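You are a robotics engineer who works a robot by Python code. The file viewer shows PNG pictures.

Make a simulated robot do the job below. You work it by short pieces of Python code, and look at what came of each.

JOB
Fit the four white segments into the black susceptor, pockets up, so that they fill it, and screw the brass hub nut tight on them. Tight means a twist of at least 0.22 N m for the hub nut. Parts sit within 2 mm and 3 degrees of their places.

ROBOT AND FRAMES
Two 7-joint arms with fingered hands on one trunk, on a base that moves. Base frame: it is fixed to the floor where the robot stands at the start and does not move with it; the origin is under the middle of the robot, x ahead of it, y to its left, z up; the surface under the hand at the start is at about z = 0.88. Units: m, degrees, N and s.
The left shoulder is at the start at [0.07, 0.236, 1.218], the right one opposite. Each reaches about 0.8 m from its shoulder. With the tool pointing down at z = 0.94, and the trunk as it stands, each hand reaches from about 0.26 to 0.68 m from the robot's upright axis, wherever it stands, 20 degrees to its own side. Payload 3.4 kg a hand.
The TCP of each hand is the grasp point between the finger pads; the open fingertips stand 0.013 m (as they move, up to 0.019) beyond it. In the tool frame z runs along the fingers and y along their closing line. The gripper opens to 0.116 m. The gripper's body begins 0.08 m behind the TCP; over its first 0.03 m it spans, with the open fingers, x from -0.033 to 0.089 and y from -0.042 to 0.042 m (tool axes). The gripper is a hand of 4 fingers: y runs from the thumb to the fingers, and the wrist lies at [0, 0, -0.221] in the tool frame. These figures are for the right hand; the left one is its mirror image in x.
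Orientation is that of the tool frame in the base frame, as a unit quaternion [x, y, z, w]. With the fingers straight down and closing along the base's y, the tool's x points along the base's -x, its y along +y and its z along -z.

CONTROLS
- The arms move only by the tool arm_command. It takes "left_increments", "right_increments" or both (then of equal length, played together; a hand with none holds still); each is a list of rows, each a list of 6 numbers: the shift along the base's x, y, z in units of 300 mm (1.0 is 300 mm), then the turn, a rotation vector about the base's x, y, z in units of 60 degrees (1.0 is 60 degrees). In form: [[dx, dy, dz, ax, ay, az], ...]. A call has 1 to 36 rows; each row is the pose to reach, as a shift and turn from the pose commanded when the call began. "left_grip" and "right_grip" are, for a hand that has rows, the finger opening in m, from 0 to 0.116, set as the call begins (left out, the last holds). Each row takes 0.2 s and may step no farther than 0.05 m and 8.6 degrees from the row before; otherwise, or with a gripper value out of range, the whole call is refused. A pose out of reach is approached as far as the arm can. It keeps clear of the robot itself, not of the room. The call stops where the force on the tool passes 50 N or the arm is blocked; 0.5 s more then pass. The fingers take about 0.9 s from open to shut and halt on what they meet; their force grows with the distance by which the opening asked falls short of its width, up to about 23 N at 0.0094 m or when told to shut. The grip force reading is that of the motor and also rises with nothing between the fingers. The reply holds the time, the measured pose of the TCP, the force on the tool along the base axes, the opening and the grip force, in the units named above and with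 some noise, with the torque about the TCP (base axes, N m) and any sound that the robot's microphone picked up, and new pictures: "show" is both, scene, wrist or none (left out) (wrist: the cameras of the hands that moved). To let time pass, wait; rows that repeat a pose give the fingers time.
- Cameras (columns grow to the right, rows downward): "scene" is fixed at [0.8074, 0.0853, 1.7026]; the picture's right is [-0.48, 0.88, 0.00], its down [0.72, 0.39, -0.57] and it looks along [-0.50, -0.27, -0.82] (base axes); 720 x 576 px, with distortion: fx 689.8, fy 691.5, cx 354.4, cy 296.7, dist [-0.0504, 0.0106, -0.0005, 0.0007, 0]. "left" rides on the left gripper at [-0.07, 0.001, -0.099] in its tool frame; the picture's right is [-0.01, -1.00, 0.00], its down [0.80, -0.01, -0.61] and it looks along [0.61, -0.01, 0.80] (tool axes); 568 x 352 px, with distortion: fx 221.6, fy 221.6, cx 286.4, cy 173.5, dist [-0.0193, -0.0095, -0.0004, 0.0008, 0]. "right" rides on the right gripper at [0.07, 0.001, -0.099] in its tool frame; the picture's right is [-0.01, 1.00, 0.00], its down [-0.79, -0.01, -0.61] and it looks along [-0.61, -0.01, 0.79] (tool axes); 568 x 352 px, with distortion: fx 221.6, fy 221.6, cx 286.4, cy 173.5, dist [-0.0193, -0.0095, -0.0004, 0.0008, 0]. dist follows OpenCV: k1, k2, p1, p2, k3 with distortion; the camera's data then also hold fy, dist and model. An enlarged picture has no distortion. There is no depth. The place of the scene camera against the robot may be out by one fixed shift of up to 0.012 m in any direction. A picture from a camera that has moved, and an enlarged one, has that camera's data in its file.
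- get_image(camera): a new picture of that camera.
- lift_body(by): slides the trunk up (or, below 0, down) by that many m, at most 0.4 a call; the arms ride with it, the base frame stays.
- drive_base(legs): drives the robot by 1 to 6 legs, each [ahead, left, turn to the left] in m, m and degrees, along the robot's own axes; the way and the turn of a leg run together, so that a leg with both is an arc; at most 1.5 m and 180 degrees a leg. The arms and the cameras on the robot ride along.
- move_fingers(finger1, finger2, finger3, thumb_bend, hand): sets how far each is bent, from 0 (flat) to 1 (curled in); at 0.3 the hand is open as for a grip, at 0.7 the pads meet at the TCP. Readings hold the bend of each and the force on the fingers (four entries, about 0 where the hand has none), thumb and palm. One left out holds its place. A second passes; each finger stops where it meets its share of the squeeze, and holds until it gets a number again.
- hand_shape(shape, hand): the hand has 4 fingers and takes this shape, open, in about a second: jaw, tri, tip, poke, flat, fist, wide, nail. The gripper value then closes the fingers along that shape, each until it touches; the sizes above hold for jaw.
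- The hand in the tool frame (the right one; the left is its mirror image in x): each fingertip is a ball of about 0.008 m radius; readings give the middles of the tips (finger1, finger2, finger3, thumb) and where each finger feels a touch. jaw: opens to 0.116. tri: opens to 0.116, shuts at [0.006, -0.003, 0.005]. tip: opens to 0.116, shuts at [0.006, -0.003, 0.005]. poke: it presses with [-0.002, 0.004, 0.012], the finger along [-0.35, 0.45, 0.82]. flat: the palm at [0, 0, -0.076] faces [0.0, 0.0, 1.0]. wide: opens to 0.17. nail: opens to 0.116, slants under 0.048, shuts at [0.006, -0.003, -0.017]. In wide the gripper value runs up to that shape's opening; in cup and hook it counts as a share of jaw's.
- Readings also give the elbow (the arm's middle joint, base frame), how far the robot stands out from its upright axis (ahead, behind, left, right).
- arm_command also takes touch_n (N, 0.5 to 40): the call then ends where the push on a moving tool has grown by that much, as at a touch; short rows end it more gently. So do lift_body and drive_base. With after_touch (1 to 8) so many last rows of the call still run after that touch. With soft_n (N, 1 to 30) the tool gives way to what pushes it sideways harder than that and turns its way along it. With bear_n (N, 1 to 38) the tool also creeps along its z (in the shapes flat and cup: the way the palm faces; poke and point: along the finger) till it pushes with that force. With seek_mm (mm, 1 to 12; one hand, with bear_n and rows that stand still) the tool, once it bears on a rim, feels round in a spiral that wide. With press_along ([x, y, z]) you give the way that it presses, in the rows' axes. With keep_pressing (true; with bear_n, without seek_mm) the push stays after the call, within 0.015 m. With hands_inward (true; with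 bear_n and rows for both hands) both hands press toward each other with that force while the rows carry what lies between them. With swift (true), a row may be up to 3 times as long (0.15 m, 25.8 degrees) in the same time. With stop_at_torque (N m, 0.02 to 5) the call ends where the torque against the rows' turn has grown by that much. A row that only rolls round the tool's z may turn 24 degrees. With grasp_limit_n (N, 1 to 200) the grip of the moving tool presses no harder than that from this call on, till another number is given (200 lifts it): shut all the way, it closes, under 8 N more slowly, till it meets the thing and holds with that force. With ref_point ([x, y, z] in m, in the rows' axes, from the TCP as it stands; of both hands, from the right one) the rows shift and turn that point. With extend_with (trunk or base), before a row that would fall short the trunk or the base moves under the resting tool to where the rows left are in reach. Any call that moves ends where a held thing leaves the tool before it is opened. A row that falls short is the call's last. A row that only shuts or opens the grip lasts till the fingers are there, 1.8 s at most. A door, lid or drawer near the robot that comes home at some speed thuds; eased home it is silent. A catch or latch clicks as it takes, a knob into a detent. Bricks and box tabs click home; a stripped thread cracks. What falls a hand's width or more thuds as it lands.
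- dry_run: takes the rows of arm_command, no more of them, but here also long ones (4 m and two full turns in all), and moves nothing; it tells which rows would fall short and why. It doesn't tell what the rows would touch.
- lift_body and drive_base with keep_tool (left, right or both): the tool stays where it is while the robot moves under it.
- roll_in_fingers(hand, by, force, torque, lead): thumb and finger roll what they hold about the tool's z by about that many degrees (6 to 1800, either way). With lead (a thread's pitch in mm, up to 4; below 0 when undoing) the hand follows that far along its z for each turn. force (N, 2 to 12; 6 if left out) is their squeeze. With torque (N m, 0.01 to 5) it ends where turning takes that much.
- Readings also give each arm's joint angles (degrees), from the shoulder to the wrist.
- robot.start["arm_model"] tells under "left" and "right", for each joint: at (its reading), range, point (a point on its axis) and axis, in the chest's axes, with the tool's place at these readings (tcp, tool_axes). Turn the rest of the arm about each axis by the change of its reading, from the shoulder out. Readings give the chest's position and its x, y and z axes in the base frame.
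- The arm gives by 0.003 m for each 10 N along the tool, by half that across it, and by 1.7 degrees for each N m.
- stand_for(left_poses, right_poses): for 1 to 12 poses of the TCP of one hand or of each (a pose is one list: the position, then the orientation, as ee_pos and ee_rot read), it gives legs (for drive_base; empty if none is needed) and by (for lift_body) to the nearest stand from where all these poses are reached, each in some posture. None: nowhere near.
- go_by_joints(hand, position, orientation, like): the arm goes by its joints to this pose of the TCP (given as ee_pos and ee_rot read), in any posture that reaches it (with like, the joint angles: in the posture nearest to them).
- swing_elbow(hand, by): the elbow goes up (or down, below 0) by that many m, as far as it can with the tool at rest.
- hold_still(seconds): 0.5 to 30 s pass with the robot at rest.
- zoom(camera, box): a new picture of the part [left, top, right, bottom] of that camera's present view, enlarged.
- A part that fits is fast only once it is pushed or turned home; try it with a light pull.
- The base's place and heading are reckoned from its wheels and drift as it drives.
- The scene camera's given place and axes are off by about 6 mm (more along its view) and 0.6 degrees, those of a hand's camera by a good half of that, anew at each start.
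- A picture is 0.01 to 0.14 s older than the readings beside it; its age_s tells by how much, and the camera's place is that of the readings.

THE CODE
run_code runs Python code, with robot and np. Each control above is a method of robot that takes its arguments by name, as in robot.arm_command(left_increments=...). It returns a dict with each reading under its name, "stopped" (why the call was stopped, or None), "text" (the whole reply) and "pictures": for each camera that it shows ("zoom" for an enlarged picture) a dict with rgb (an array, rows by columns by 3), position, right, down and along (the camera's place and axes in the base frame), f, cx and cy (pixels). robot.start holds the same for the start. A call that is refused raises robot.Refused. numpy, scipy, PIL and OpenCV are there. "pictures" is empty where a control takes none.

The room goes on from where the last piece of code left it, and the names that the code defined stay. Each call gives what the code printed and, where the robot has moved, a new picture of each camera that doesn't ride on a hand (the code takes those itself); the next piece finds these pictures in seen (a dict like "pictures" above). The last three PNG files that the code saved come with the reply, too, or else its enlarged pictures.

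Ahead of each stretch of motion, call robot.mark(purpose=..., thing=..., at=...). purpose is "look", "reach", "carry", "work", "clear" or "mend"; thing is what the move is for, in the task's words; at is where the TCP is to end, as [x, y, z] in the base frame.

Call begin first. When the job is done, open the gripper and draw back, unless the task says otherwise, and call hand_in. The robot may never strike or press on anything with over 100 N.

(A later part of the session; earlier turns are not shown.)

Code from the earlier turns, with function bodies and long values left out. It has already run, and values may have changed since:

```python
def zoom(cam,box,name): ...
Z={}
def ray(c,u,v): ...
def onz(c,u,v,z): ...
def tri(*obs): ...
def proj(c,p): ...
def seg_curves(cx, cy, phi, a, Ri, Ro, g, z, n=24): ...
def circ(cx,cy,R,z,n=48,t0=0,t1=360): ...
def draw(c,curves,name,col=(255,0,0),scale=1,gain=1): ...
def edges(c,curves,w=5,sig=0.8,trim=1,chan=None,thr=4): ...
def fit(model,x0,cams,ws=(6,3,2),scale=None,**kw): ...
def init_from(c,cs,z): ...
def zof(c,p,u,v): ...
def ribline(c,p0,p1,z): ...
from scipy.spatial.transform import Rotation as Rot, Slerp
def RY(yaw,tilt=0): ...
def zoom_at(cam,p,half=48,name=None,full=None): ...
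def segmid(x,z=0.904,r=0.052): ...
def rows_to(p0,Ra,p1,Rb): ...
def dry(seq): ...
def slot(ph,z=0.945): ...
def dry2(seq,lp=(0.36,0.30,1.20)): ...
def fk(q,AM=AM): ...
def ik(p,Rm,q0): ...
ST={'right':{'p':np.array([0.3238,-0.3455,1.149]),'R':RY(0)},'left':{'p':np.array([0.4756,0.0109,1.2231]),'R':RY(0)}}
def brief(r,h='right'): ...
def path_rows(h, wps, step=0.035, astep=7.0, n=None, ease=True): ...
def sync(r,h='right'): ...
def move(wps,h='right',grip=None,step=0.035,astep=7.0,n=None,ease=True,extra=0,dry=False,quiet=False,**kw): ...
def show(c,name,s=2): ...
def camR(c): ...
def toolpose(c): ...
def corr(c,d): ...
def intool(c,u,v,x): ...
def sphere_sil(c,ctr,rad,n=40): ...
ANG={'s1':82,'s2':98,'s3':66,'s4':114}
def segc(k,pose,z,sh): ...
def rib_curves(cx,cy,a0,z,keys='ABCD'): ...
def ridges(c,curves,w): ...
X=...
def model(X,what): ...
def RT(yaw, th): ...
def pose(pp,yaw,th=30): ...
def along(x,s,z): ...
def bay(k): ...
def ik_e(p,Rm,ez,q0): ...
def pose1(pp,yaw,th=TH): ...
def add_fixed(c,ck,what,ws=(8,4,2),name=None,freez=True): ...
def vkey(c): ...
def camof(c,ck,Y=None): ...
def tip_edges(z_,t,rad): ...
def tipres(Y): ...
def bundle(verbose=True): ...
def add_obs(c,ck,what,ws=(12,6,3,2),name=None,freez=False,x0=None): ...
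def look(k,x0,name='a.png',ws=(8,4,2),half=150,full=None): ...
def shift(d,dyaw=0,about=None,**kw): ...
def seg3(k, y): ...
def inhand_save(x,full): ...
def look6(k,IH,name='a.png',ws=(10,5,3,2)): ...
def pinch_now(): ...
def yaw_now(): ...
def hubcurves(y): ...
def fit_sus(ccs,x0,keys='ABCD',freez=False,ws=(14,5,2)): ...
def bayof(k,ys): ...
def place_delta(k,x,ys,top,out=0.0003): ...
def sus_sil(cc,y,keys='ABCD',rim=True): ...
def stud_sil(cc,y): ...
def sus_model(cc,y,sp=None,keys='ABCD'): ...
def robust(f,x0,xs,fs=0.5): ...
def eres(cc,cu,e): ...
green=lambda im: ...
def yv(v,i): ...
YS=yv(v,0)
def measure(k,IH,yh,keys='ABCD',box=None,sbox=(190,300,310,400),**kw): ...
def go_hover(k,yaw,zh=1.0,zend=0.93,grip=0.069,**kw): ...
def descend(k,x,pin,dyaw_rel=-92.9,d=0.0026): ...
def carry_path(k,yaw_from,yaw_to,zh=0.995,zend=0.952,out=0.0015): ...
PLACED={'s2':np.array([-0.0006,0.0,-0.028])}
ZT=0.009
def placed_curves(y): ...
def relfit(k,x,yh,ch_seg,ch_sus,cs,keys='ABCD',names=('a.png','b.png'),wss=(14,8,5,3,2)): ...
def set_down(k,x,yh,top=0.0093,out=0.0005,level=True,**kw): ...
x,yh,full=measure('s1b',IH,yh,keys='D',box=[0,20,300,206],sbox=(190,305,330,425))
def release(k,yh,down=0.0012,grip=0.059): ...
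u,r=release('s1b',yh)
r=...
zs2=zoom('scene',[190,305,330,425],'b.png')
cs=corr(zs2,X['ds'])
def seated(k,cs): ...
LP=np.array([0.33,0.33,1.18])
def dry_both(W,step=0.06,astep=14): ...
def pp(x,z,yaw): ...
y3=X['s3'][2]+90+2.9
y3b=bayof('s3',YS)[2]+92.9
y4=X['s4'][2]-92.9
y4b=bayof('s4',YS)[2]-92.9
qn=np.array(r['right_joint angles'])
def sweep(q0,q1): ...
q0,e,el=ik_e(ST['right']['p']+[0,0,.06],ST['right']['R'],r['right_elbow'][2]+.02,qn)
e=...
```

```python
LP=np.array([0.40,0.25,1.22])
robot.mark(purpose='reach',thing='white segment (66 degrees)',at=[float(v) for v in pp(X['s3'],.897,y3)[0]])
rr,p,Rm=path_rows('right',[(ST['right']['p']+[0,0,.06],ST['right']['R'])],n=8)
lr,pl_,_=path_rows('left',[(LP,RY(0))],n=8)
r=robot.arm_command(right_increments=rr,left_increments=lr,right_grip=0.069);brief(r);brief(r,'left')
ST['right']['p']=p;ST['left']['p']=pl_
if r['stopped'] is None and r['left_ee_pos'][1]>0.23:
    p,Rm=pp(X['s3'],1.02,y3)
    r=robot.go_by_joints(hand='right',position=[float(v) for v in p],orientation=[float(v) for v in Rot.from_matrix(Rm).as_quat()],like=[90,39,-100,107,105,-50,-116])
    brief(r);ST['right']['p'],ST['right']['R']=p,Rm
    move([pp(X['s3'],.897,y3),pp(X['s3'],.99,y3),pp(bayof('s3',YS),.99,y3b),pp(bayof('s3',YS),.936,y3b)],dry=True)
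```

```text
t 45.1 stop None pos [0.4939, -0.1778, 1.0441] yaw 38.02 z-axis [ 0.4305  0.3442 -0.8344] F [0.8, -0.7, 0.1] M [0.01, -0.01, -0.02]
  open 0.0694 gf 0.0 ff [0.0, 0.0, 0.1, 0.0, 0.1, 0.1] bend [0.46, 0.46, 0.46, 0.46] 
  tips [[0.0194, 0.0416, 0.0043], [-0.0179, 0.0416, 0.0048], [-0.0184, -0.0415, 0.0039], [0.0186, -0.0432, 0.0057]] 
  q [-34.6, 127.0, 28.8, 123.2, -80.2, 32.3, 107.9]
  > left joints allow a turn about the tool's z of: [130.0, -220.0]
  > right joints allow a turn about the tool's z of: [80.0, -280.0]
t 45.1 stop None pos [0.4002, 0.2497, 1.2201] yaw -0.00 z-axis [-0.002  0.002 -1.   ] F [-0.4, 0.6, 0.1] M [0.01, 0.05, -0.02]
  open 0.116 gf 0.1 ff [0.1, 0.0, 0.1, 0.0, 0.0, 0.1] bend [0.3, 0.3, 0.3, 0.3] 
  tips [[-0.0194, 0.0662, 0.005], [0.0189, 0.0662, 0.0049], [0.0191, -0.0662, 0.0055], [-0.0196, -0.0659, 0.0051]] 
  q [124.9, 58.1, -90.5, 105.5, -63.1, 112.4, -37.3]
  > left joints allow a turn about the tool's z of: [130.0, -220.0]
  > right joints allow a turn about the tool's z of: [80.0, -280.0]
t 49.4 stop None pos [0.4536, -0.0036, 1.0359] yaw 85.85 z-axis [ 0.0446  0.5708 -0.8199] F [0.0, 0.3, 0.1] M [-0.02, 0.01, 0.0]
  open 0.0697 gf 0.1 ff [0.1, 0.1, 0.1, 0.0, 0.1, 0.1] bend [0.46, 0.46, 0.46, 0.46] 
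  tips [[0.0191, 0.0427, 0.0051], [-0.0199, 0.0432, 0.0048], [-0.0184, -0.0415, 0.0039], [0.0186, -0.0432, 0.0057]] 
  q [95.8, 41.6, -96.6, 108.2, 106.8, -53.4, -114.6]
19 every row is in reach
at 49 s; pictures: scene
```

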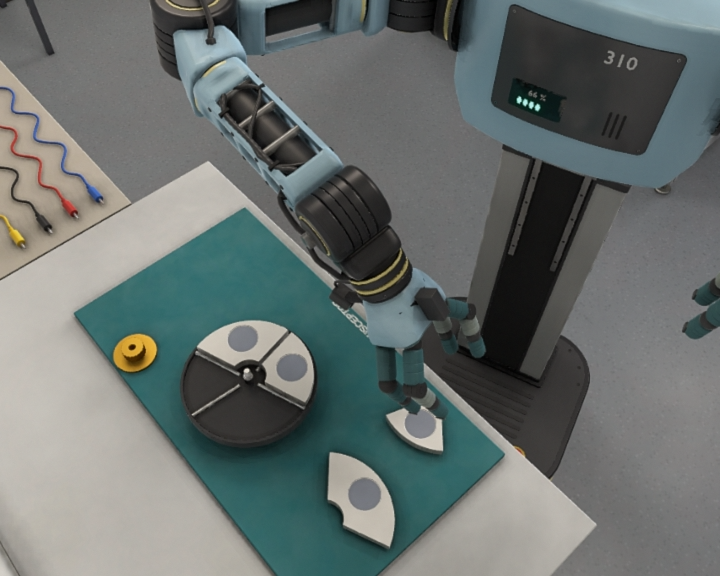

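```python
cs=corr(robot.zoom(camera='scene',box=[190,305,330,425])['pictures']['zoom'],X['ds']);PLACED['s1b']=seated('s1b',cs);seated('s2',cs)
r=move([pp(X['s3'],.93,y3)],step=0.022)
x,pin,full=look('s3',np.r_[X['s3'],.9],ws=(20,10,5,3,2))
```

```text
s1b offset [-0.0003  0.0004 -0.2659] 0.32756208127128505 60
s2 offset [-0.0006  0.0001 -0.0403] 0.08591542550820927 60
t 51.0 stop None pos [0.4534, -0.0037, 0.9461] yaw 85.92 z-axis [ 0.0406  0.5699 -0.8207] F [-0.3, 0.3, 0.6] M [0.0, -0.03, 0.01]
  open 0.0697 gf 0.1 ff [0.0, 0.0, 0.1, 0.0, 0.1, 0.1] bend [0.46, 0.46, 0.46, 0.46] 
  tips [[0.0191, 0.0427, 0.0051], [-0.0199, 0.0432, 0.0048], [-0.0184, -0.0415, 0.0039], [0.0186, -0.0432, 0.0057]] 
  q [86.0, 39.7, -101.6, 105.1, 98.8, -44.9, -117.5]
  > right joints allow a turn about the tool's z of: [330.0, -50.0]
s3 [ 0.4014 -0.0139 -6.8949  0.8996] med 0.10 n 60 pinch in segment s,t,z mm [49.5  1.9 30. ]
at 51 s; pictures: scene, a.png
```

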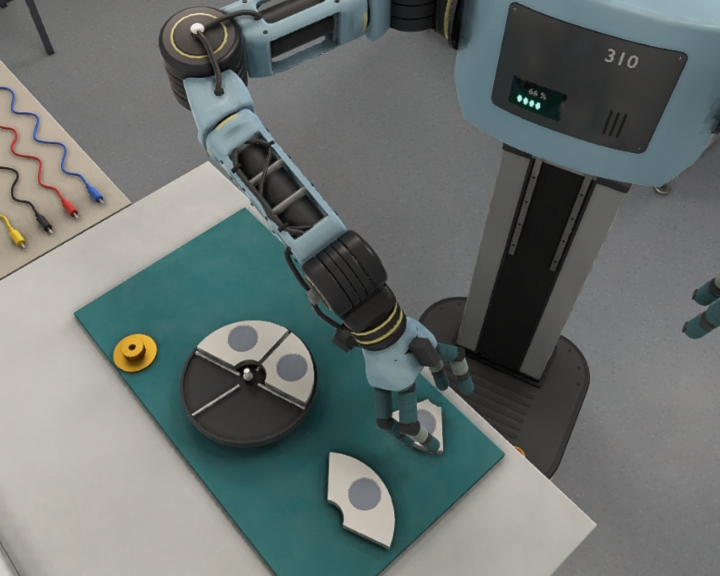

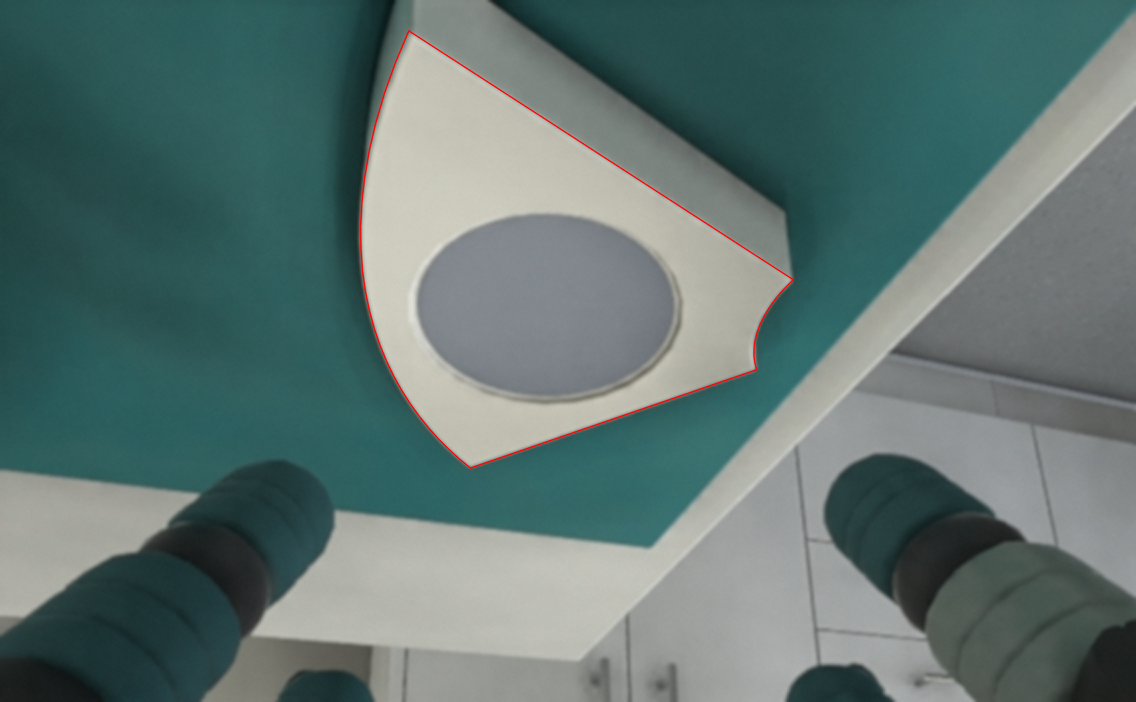

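```python
def level(k,cs,name=None):
    b=bayof(k,YS)+PLACED[k]
    y,med,n=fit(lambda y:seg3(k,np.r_[y[:3],YS[3]+ZT,y[3:]]),np.r_[b,0,0],[cs],ws=(4,2));print(k,'offset',y[:3]-bayof(k,YS),'roll,pitch',y[3:],med,n)
    if name: draw(cs,segc(k,b,YS[3]+ZT,X['sh']),name,scale=2)
level('s1b',cs,'b.png');level('s2',cs)
def descend(k,x,pin,dyaw_rel=-92.9,d=0.0026,t=0.0,s=0.0513):
    ph=np.radians(x[2])
    dv=along(x,s,x[3]-d)+t*np.array([-np.sin(ph),np.cos(ph),0])-pin;dy=(x[2]+dyaw_rel-yaw_now()+180)%360-180
    Rz=Rot.from_euler('z',dy,degrees=True).as_matrix();c=pinch_now();p=ST['right']['p'];Rm=Rz@ST['right']['R']
    pe=c+Rz@(p-c)+dv
    return move([(pe-[0,0,dv[2]*.5],Rm),(pe,Rm)],step=0.008,touch_n=3)
r=descend('s3',x,pin,dyaw_rel=92.9,t=-0.0009)
x,pin,full=look('s3',x)
```

```text
s1b offset [-0.0003  0.0004 -0.2378] roll,pitch [ 0.4073 -0.0248] 0.10182931528199284 60
s2 offset [-0.0005  0.     -0.0902] roll,pitch [-0.0763 -0.1341] 0.03667255710861897 60
t 52.8 stop None pos [0.4543, -0.006, 0.9132] yaw 85.92 z-axis [ 0.0406  0.5699 -0.8207] F [-0.1, -0.5, 0.6] M [0.0, -0.01, 0.0]
  open 0.0697 gf 0.0 ff [0.0, 0.1, 0.0, 0.0, 0.0, 0.0] bend [0.46, 0.46, 0.46, 0.46] 
  tips [[0.0191, 0.0427, 0.0051], [-0.0199, 0.0432, 0.0048], [-0.0184, -0.0415, 0.0039], [0.0186, -0.0432, 0.0057]] 
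  q [83.4, 38.8, -103.9, 102.5, 98.0, -41.7, -120.0]
  > right joints allow a turn about the tool's z of: [330.0, -50.0]
s3 [ 0.4014 -0.0135 -7.0006  0.8997] med 0.10 n 60 pinch in segment s,t,z mm [51.8 -1.  -2.2]
at 53 s; pictures: scene, b.png, a.png
```

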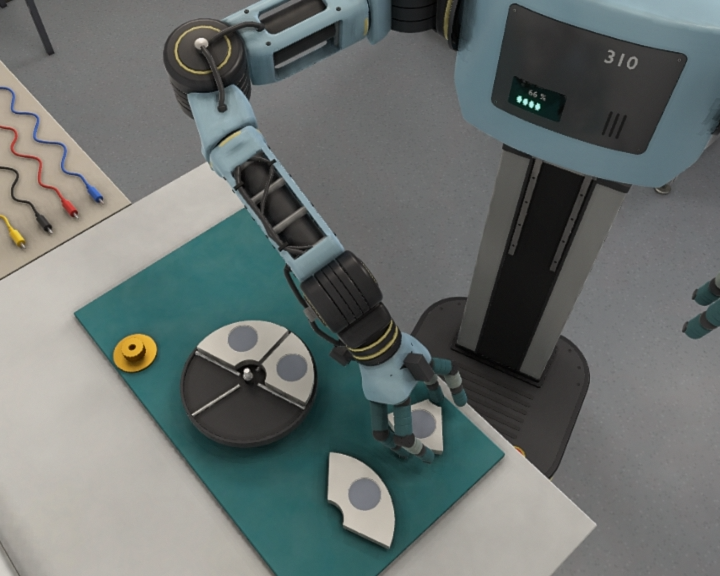

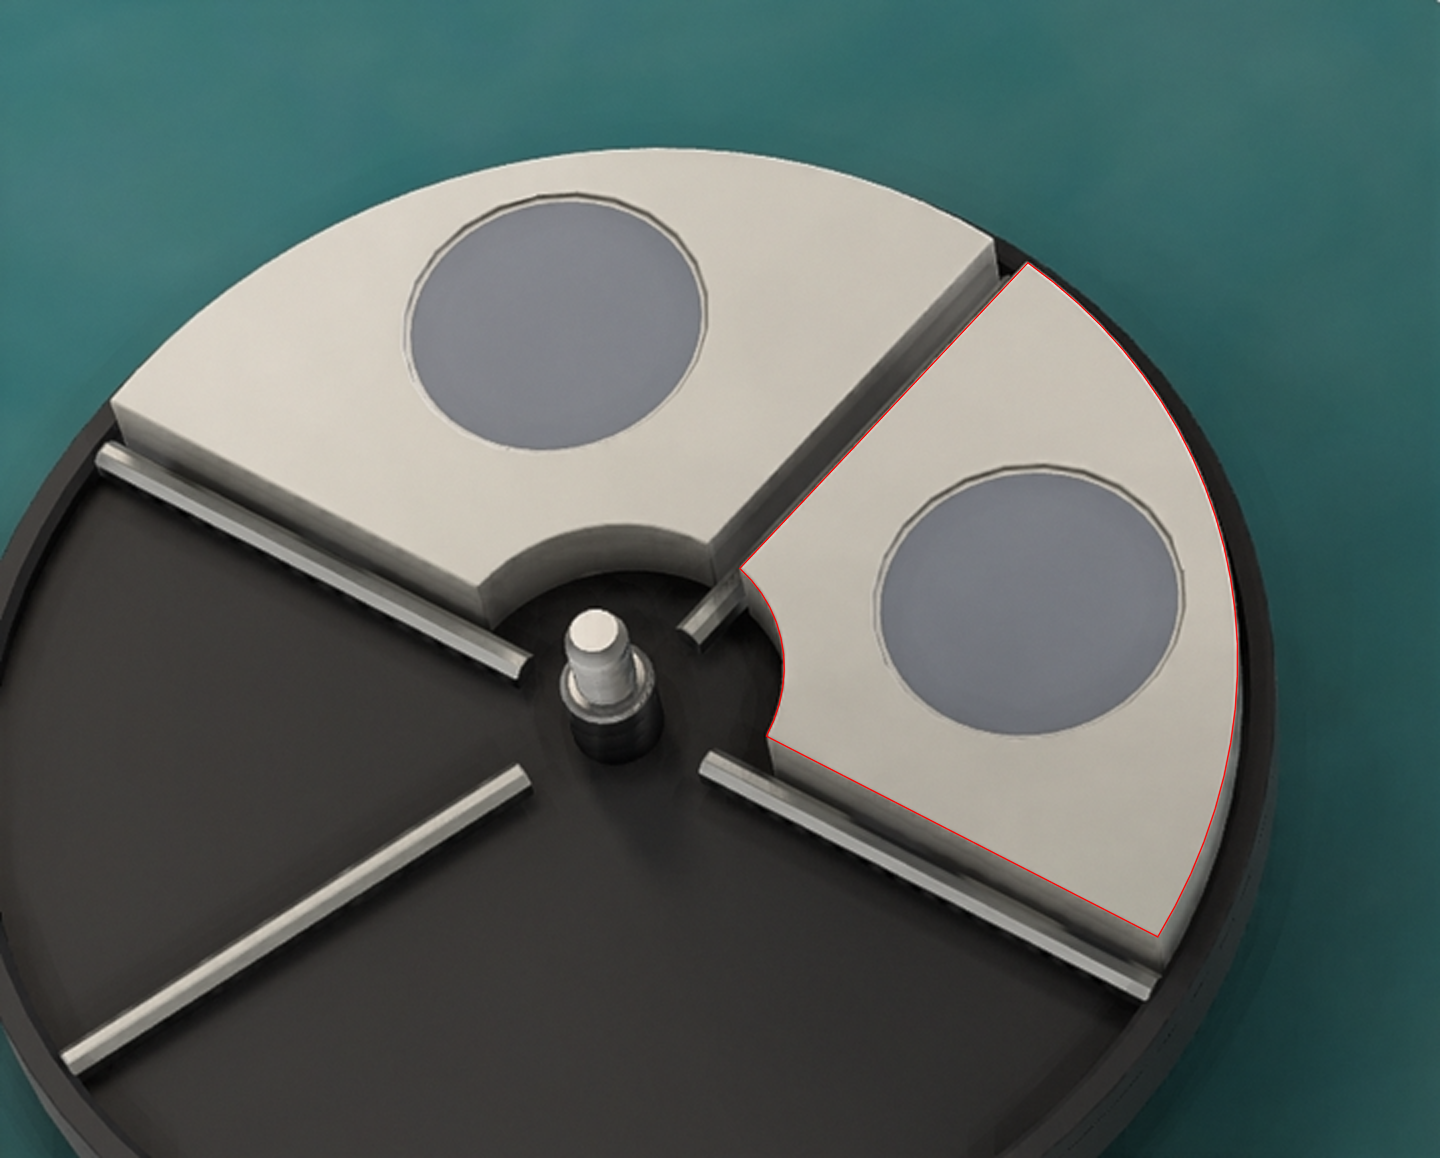

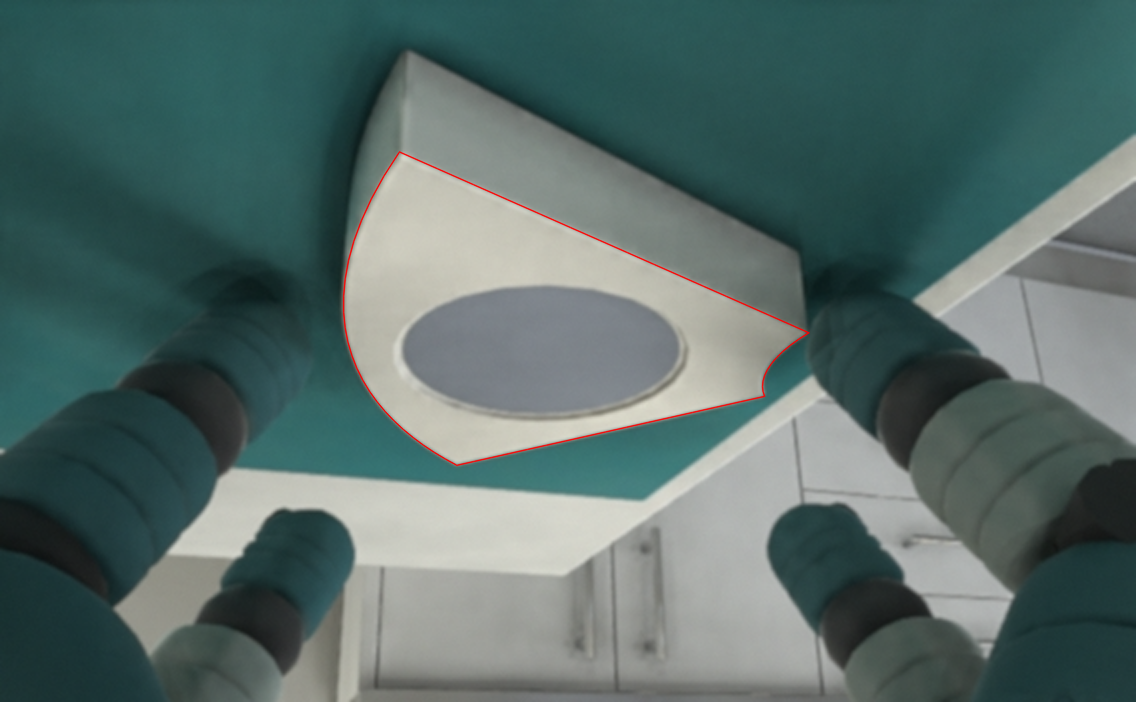

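```python
r=shift([0,0,0],n=1,grip=0.046,grasp_limit_n=10)
x,pin,full=look('s3',x,name=None);IH=inhand_save(x,full)
yf=yaw_now();yt=yf+bayof('s3',YS)[2]-x[2];print(yf,yt)
W=carry_path('s3',yf,yt,out=0.001)
rows,_,_=path_rows('right',W,0.024,6);dr_=robot.dry_run(right_increments=rows)['text'];print(len(rows),dr_)
if dr_.startswith('every') and min(r['right_finger forces'][0],r['right_finger forces'][4])>3:
    robot.mark(purpose='carry',thing='white segment (66 degrees)',at=[float(v) for v in W[-1][0]-[0,0,.015]])
    r=move(W,step=0.024,astep=6)
    x,full=look6('s3',IH,name='c.png');IH=inhand_save(x,full)
    x,yh,full=measure('s3',IH,YS+[0,0,0,0.001],keys='CD',box=[268,0,568,186],sbox=(170,305,320,450),wss=(22,14,8,5,3,2))
```

```text
t 54.1 stop None pos [0.4544, -0.006, 0.9129] yaw 85.82 z-axis [ 0.0423  0.5706 -0.8202] F [-0.3, -0.3, -0.6] M [0.02, 0.01, 0.0]
  open 0.0462 gf 3.0 ff [6.9, 0.0, 0.1, 0.1, 7.0, 0.1] bend [0.52, 0.62, 0.62, 0.52] 
  tips [[0.0187, 0.0348, 0.0043], [-0.0185, 0.0209, 0.0034], [-0.0192, -0.02, 0.0032], [0.0191, -0.0343, 0.0032]] 
  q [83.4, 38.8, -103.9, 102.4, 97.9, -41.7, -120.0]
  > right_touch: [[0.0191, 0.0302, 0.004], -, -, [0.0194, -0.0291, 0.0043]]
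  > right joints allow a turn about the tool's z of: [330.0, -50.0]
s3 [ 0.4019 -0.0141 -6.909   0.8999] med 0.23 n 49 pinch in segment s,t,z mm [51.4 -0.6 -2.7]
86.00506972172525 35.1958185106704
19 every row is in reach
right fingertips at the last pose, as now bent (base frame): [[0.522, -0.243, 0.952], [0.555, -0.237, 0.975], [0.579, -0.27, 0.975], [0.562, -0.3, 0.953]]
t 58.6 stop None pos [0.5525, -0.264, 0.9655] yaw 35.24 z-axis [ 0.4665  0.3339 -0.8191] F [0.9, 0.6, -0.1] M [-0.01, -0.01, -0.02]
  open 0.0462 gf 4.0 ff [6.9, 0.1, 0.1, 0.0, 7.0, 0.0] bend [0.51, 0.61, 0.61, 0.52] 
  tips [[0.0187, 0.0348, 0.0043], [-0.0196, 0.0215, 0.0035], [-0.0193, -0.021, 0.0025], [0.0188, -0.0346, 0.0055]] 
  q [91.5, 70.4, -104.3, 105.3, 87.1, -42.4, -90.0]
  > right_touch: [[0.0193, 0.03, 0.0051], -, -, [0.0187, -0.0285, 0.005]]
  > right joints allow a turn about the tool's z of: [260.0, -80.0]
s3 expected [  0.5138  -0.228  -57.6671   0.953    0.       0.    ] 
   found [  0.5132  -0.2286 -54.3905   0.951    0.7819   2.3912] med 0.49 n 38
s3 expected [  0.5132  -0.2286 -54.3905   0.951    0.       0.    ] 
   found [  0.5135  -0.2286 -54.7201   0.951    0.724    2.4694] med 0.19 n 33
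seg [  0.5163  -0.2246 -54.4087   0.9499   4.4019  -1.9855] sus [  0.5154  -0.2275 -90.5031   0.9299] inliers [(11, 22), (95, 125), (20, 27), (212, 250)]
offset out -2.0  side 5.0  top over rim 20.0  yaw 3.09
at 59 s; pictures: scene, c.png, a.png, b.png
```

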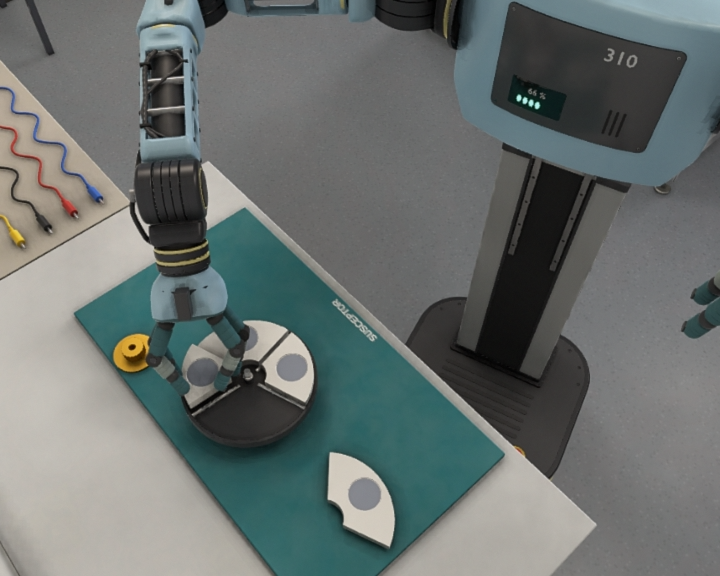

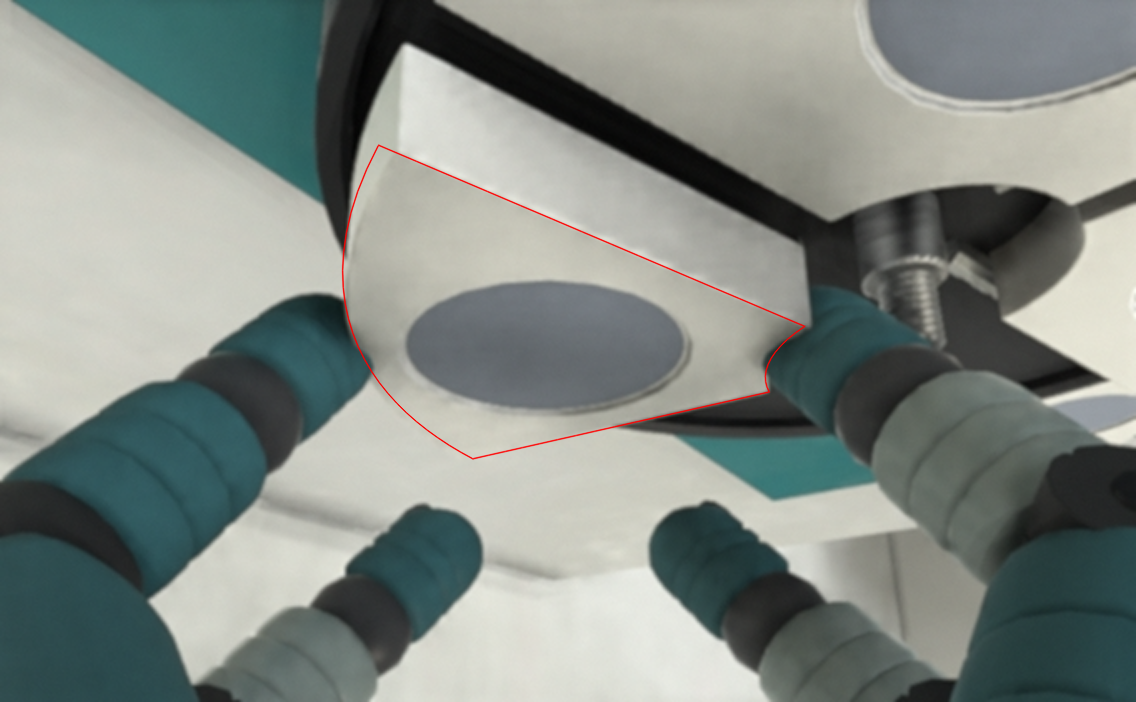

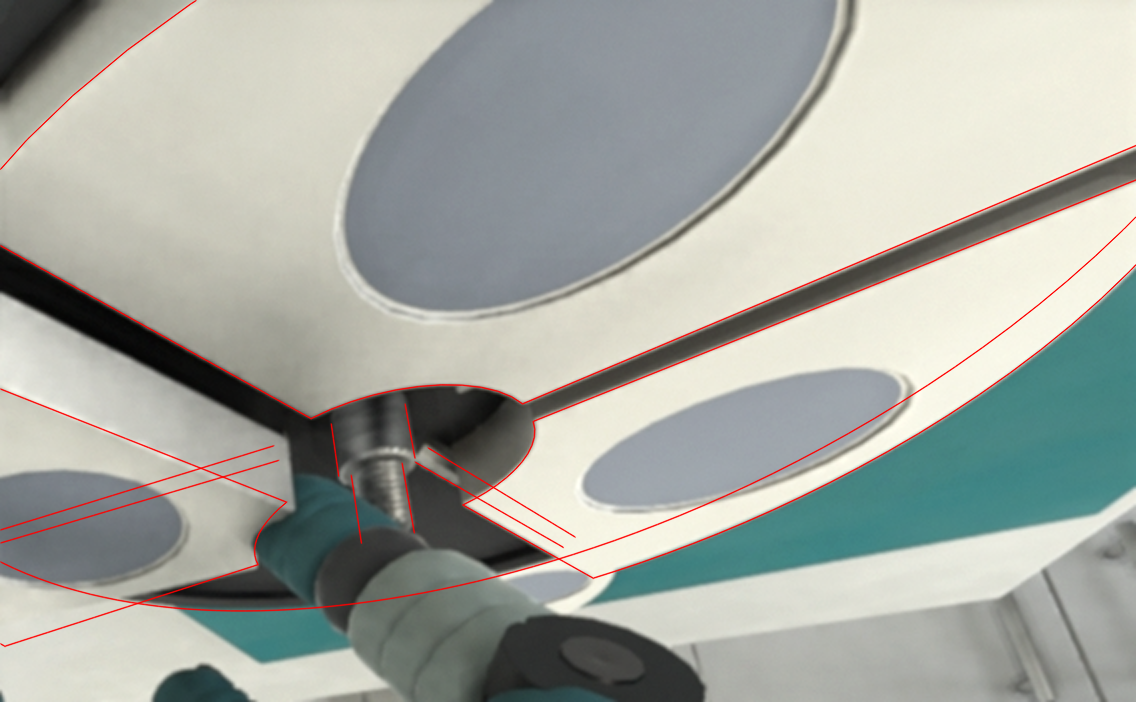

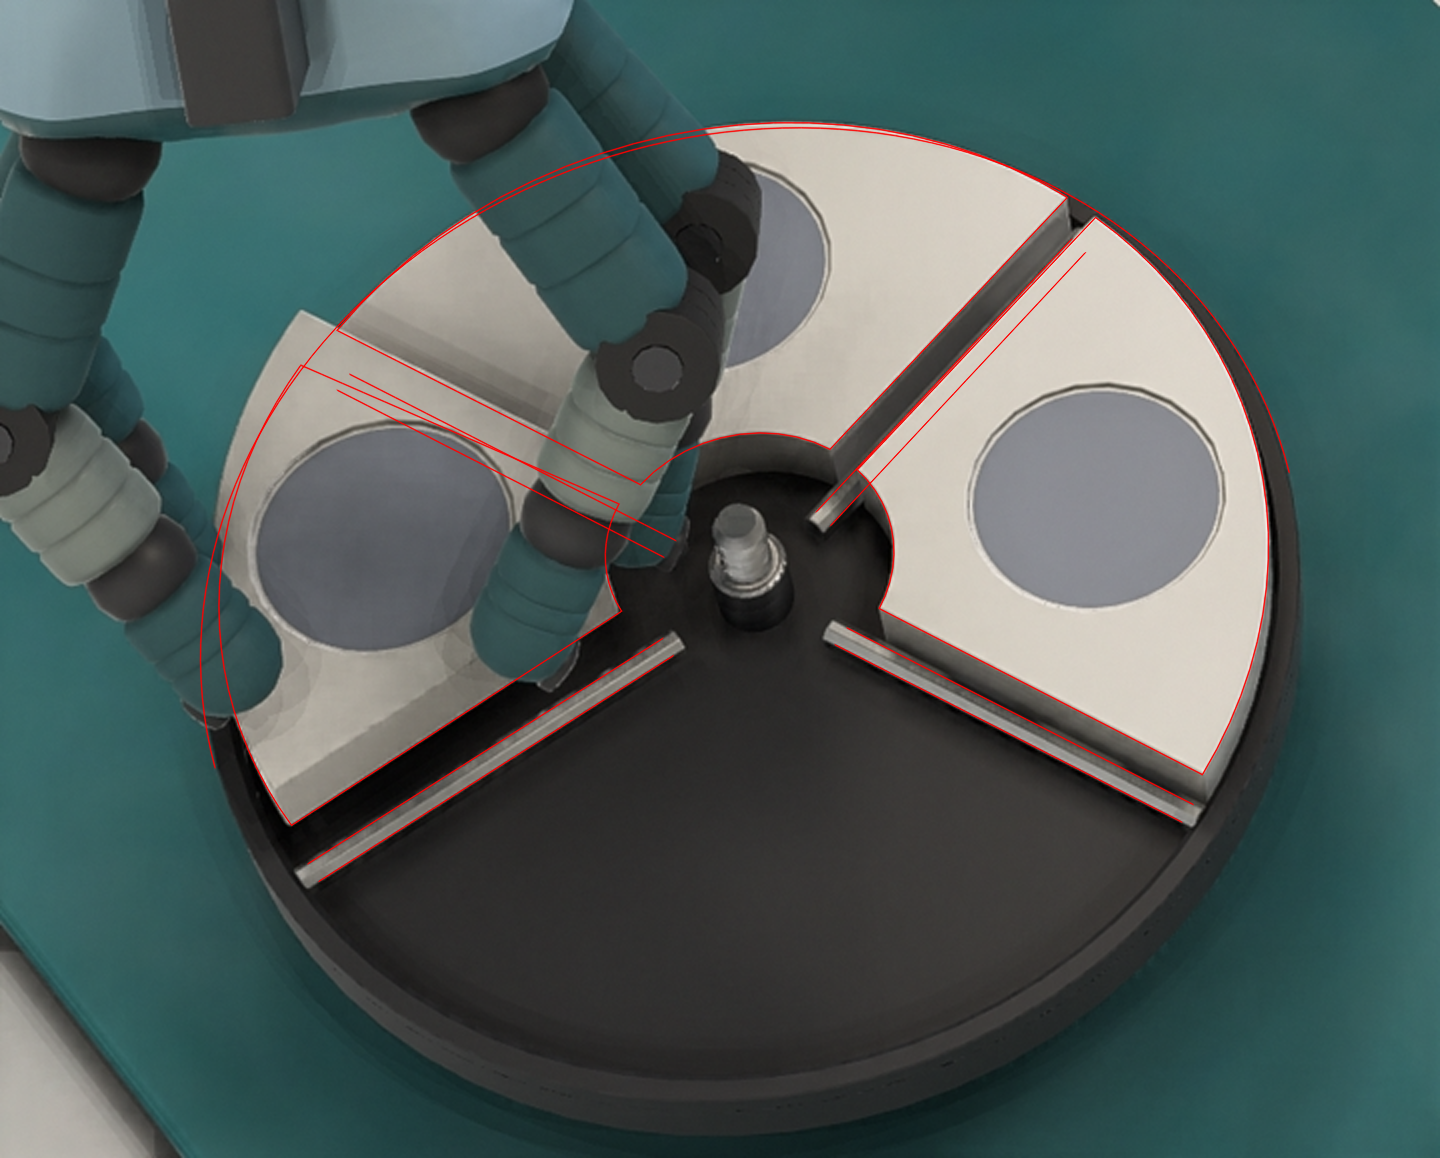

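```python
# calibrate pocket disc and thickness from the first pictures
POCK={}
for k,kk in (('s3','s3'),('s4','s4'),('s1','s1b'),('s2','s2')):
    c=corr(Z[k],X['ds']);best=None
    m=lambda y:[circ(*along(X[k],y[0],0)[:2],y[1],X['zs'][0]-0.0005,n=60)]
    blue=lambda im: 3*(im[...,2]-im[...,0])+0.0
    y,med,n=fit(m,[0.054,0.019],[c],ws=(25,12,5,3),chan=blue,sig=1.5,thr=2);POCK[kk]=y;print(k,y,med,n)
TK=0.012
def seg3v(k,y,cam):
    cu=segc(k,y[:3],y[3],X['sh']);c=along(y,.0513,y[3]);ph=np.radians(y[2]);o=np.array(cam['position']);ap=np.array([y[0],y[1],y[3]])
    extra=[]
    for i,q in enumerate(cu):
        if i<2: nn=(q-ap)/np.linalg.norm(q-ap,axis=1)[:,None]*(1 if i==0 else -1)
        else:
            s=(-1,1)[i-2];t=ph+s*np.radians(ANG[k]/2);nn=np.tile(s*np.array([-np.sin(t),np.cos(t),0]),(len(q),1))
        vis=VIS.setdefault((id(cam),i),((o-q)*nn).sum(1)/np.linalg.norm(o-q,axis=1)>0.06)
        if vis.sum()>=4: extra.append((q-[0,0,TK])[vis])
    extra.append(circ(*along(y,POCK[k][0],0)[:2],POCK[k][1],y[3]-0.0005,n=40))
    Rm=Rot.from_rotvec(np.radians(y[4])*np.array([np.cos(ph),np.sin(ph),0])+np.radians(y[5])*np.array([-np.sin(ph),np.cos(ph),0])).as_matrix()
    return [(q-c)@Rm.T+c for q in cu+extra]
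def look6(k,IH,name='a.png',ws=(7,4,3,2)):
    global VIS;VIS={}
    full=robot.get_image(camera='right')['pictures']['right'];p,Rt=toolpose(full)
    c=p+Rt@IH[0];d=Rt@IH[1];x0=np.array([c[0],c[1],np.degrees(np.arctan2(d[1],d[0])),c[2],0,0])
    z_=zoom_at('right',along(x0,.05,x0[3]),150,None,full);cc=corr(z_,X['dr'])
    x=x0.copy();sg=np.array([.001,.001,1,.001,2,1])
    for w in ws:
        e=edges(cc,seg3v(k,x,cc),w=w,thr=3)
        s=robust(lambda v:np.r_[eres(cc,seg3v(k,v,cc),e),(v-x0)/sg*.7],x,sg,fs=max(.5,w/4));x=s.x
    print(k,'expected',x0,'\n   found',x,'inliers',int((np.abs(s.fun[:-6])<.7).sum()),len(e))
    if name: draw(cc,seg3v(k,x,cc),name,scale=2)
    return x,full
def relfit(k,x,yh,ch_seg,ch_sus,cs,keys='ABCD',names=('a.png','b.png'),wss=(14,8,5,3,2)):
    global VIS;VIS={}
    x=np.array(x,float);v=np.r_[x,yh,YS[:3]]
    def to_scene(v):
        x,yh,ysn=v[:6],v[6:10],v[10:13];da=np.radians(ysn[2]-yh[2]);Rz=np.array([[np.cos(da),-np.sin(da)],[np.sin(da),np.cos(da)]])
        return np.r_[ysn[:2]+Rz@(x[:2]-yh[:2]),x[2]+np.degrees(da),x[3]-yh[3]+YS[3],x[4:]]
    def models(v):
        m=[(ch_seg,seg3v(k,v[:6],ch_seg))]+[(c,sus_model(c,v[6:10],keys=keys)+placed_curves(v[6:10])) for c in ch_sus]
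        if cs is not None: m+=[(cs,seg3v(k,to_scene(v),cs)),(cs,sus_model(cs,np.r_[v[10:13],YS[3]])+placed_curves(np.r_[v[10:13],YS[3]]))]
        return m
    v0=v.copy();sg=np.r_[[.001,.001,1,.001,1,1],[.003,.003,.5,.001],[.0005,.0005,.2]];ns=len(ch_sus)
    for it,w in enumerate(list(wss[:3])+[6,4,3,2]):
        ww=[min(w,2.5)]+[w if it<3 else 2]*ns+[0 if it<3 else w,2.5]
        E=[edges(c,cu,w=ww[i],thr=3) if ww[i] else [] for i,(c,cu) in enumerate(models(v))]
        s=robust(lambda v:np.concatenate([eres(c,cu,e) for (c,cu),e in zip(models(v),E)]+[(v-v0)/sg*.5]),v,sg,fs=max(.5,w/4) if it<3 else .6);v=s.x
    m=models(v);print('seg',v[:6],'sus',v[6:10],'inliers',[(int((np.abs(eres(c,cu,e))<.7).sum()),len(e)) for (c,cu),e in zip(m,E)])
    draw(ch_sus[0],m[0][1]+m[1][1]+stud_sil(ch_sus[0],v[6:10]),names[0],scale=2,gain=1.0)
    if cs is not None: draw(cs,m[-1][1]+m[-2][1],names[1],scale=2)
    return v[:6],v[6:10]
IH=inhand_save(np.array([0.5138,-0.228,-57.6671,0.953]),full)
x,full=look6('s3',IH,name='c.png')
x,yh,full=measure('s3',IH,yh,keys='C',box=[268,0,568,186],sbox=(170,305,320,450))
```

```text
s3 [0.0545 0.0192] 0.11339107031477325 58
s4 [0.0543 0.0192] 0.47635068386555746 58
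s1 [0.0543 0.0191] 0.6630833598894856 58
s2 [0.0542 0.0191] 0.6216477936167762 58
s3 expected [  0.5138  -0.228  -57.6671   0.953    0.       0.    ] 
   found [  0.5128  -0.2282 -57.1109   0.9527  -0.617    0.6774] inliers 67 86
s3 expected [  0.5138  -0.228  -57.6671   0.953    0.       0.    ] 
   found [  0.5128  -0.2282 -57.0972   0.9527  -0.6656   0.716 ] inliers 63 87
seg [  0.5134  -0.2279 -56.954    0.952   -0.265    0.2944] sus [  0.5154  -0.2275 -90.5225   0.9299] inliers [(66, 85), (96, 123), (60, 84), (206, 264)]
offset out -0.7  side -1.4  top over rim 22.1  yaw 0.57
at 59 s; pictures: c.png, a.png, b.png
```

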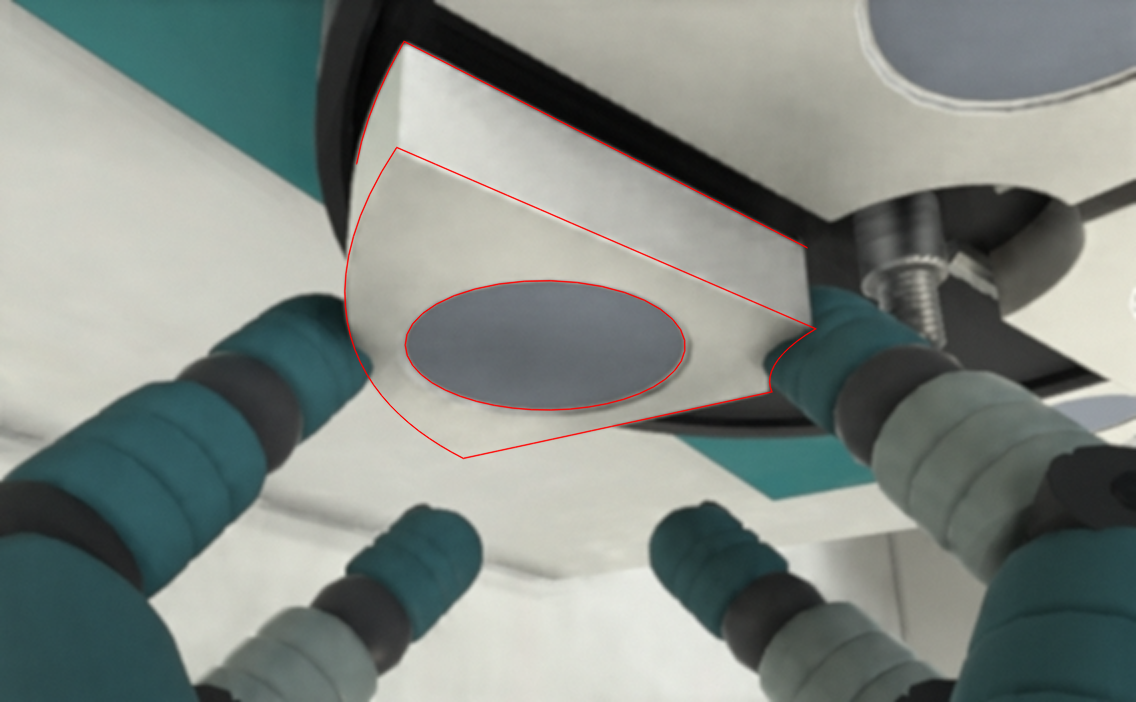

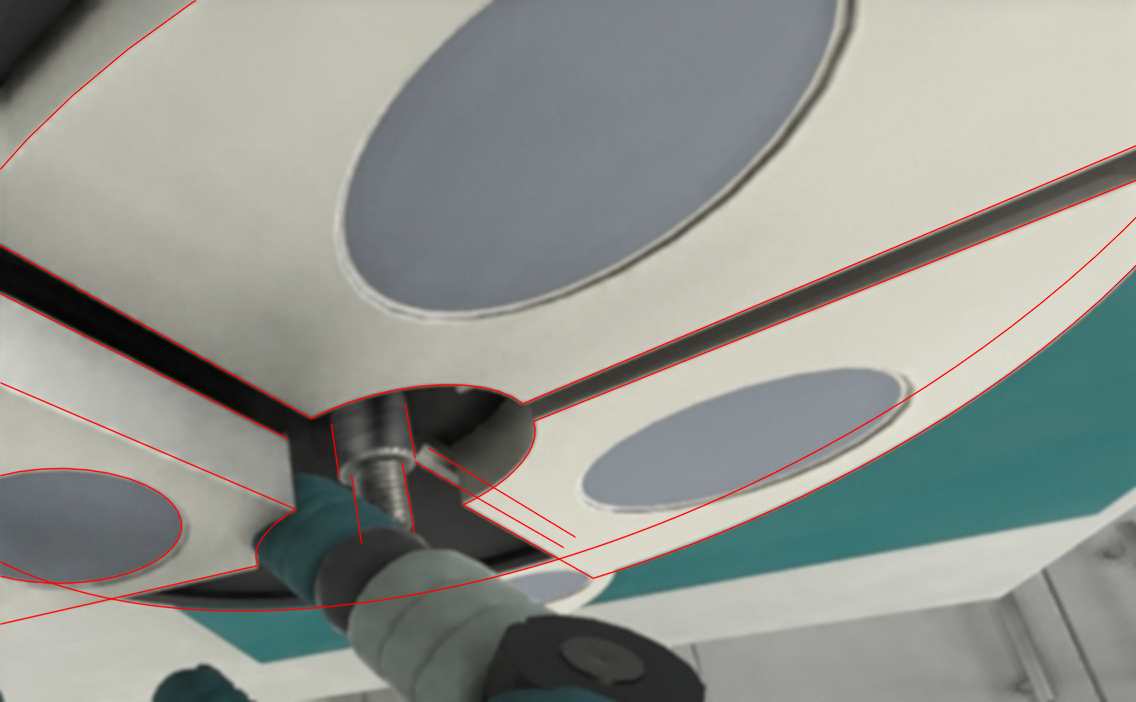

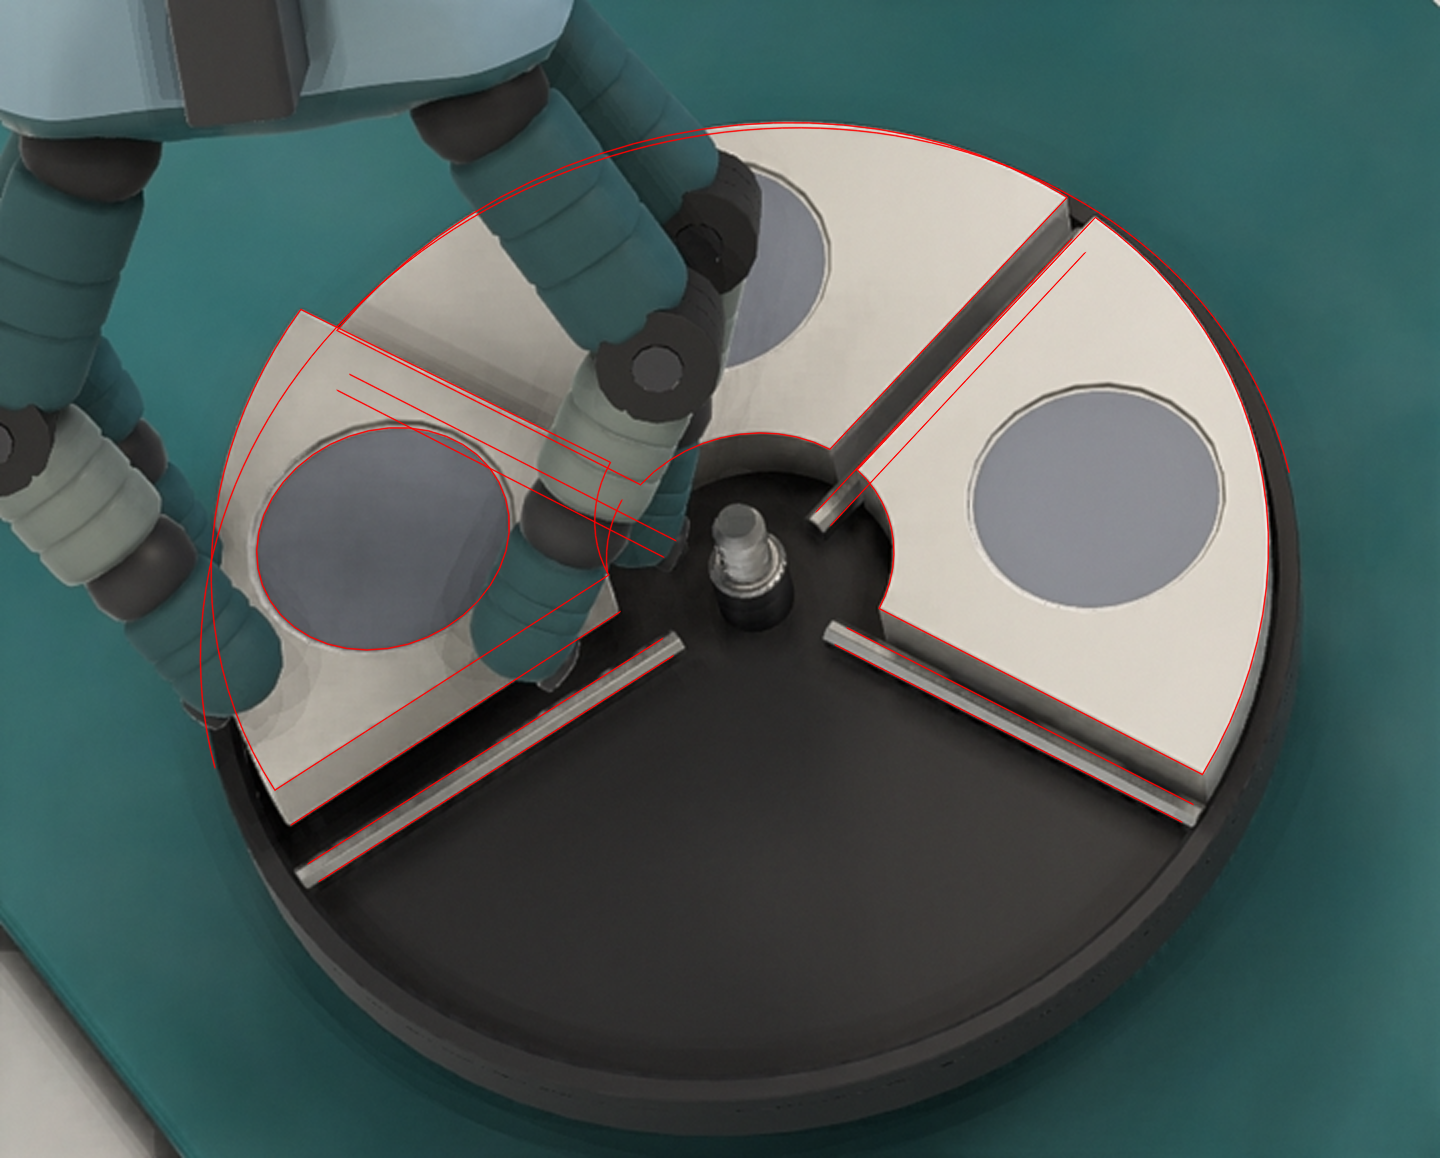

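```python
IH=inhand_save(x,full)
r=set_down('s3',x,yh,top=0.0096,level=False)
x,yh,full=measure('s3',IH,yh,keys='C',box=[268,20,568,206],sbox=(170,305,320,450))
```

```text
delta mm [  1.8  -0.2 -12.5] dyaw -0.57
t 60.3 stop None pos [0.5548, -0.2642, 0.955] yaw 34.67 z-axis [ 0.4682  0.3259 -0.8213] F [0.0, -0.4, -0.2] M [-0.02, 0.01, 0.03]
  open 0.047 gf 5.8 ff [6.5, 0.0, 0.1, 0.0, 6.4, 0.1] bend [0.51, 0.59, 0.59, 0.52] 
  tips [[0.0187, 0.0348, 0.0043], [-0.0193, 0.0237, 0.0042], [-0.0192, -0.0242, 0.0039], [0.0188, -0.0346, 0.0055]] 
  q [90.1, 69.6, -104.7, 104.3, 86.1, -40.8, -89.4]
  > right_touch: [[0.0197, 0.0292, 0.0051], -, -, [0.0197, -0.0277, 0.0044]]
  > right joints allow a turn about the tool's z of: [260.0, -80.0]
s3 expected [  0.5146  -0.2277 -57.4353   0.9403   0.       0.    ] 
   found [  0.5144  -0.2276 -57.5169   0.9403   0.3755   0.6007] inliers 55 73
seg [  0.5146  -0.2275 -57.6562   0.9401  -0.0693   0.3896] sus [  0.5142  -0.2271 -90.5601   0.9302] inliers [(56, 79), (89, 117), (71, 80), (216, 277)]
offset out 0.6  side 0.0  top over rim 9.9  yaw -0.10
at 60 s; pictures: scene, a.png, b.png
```

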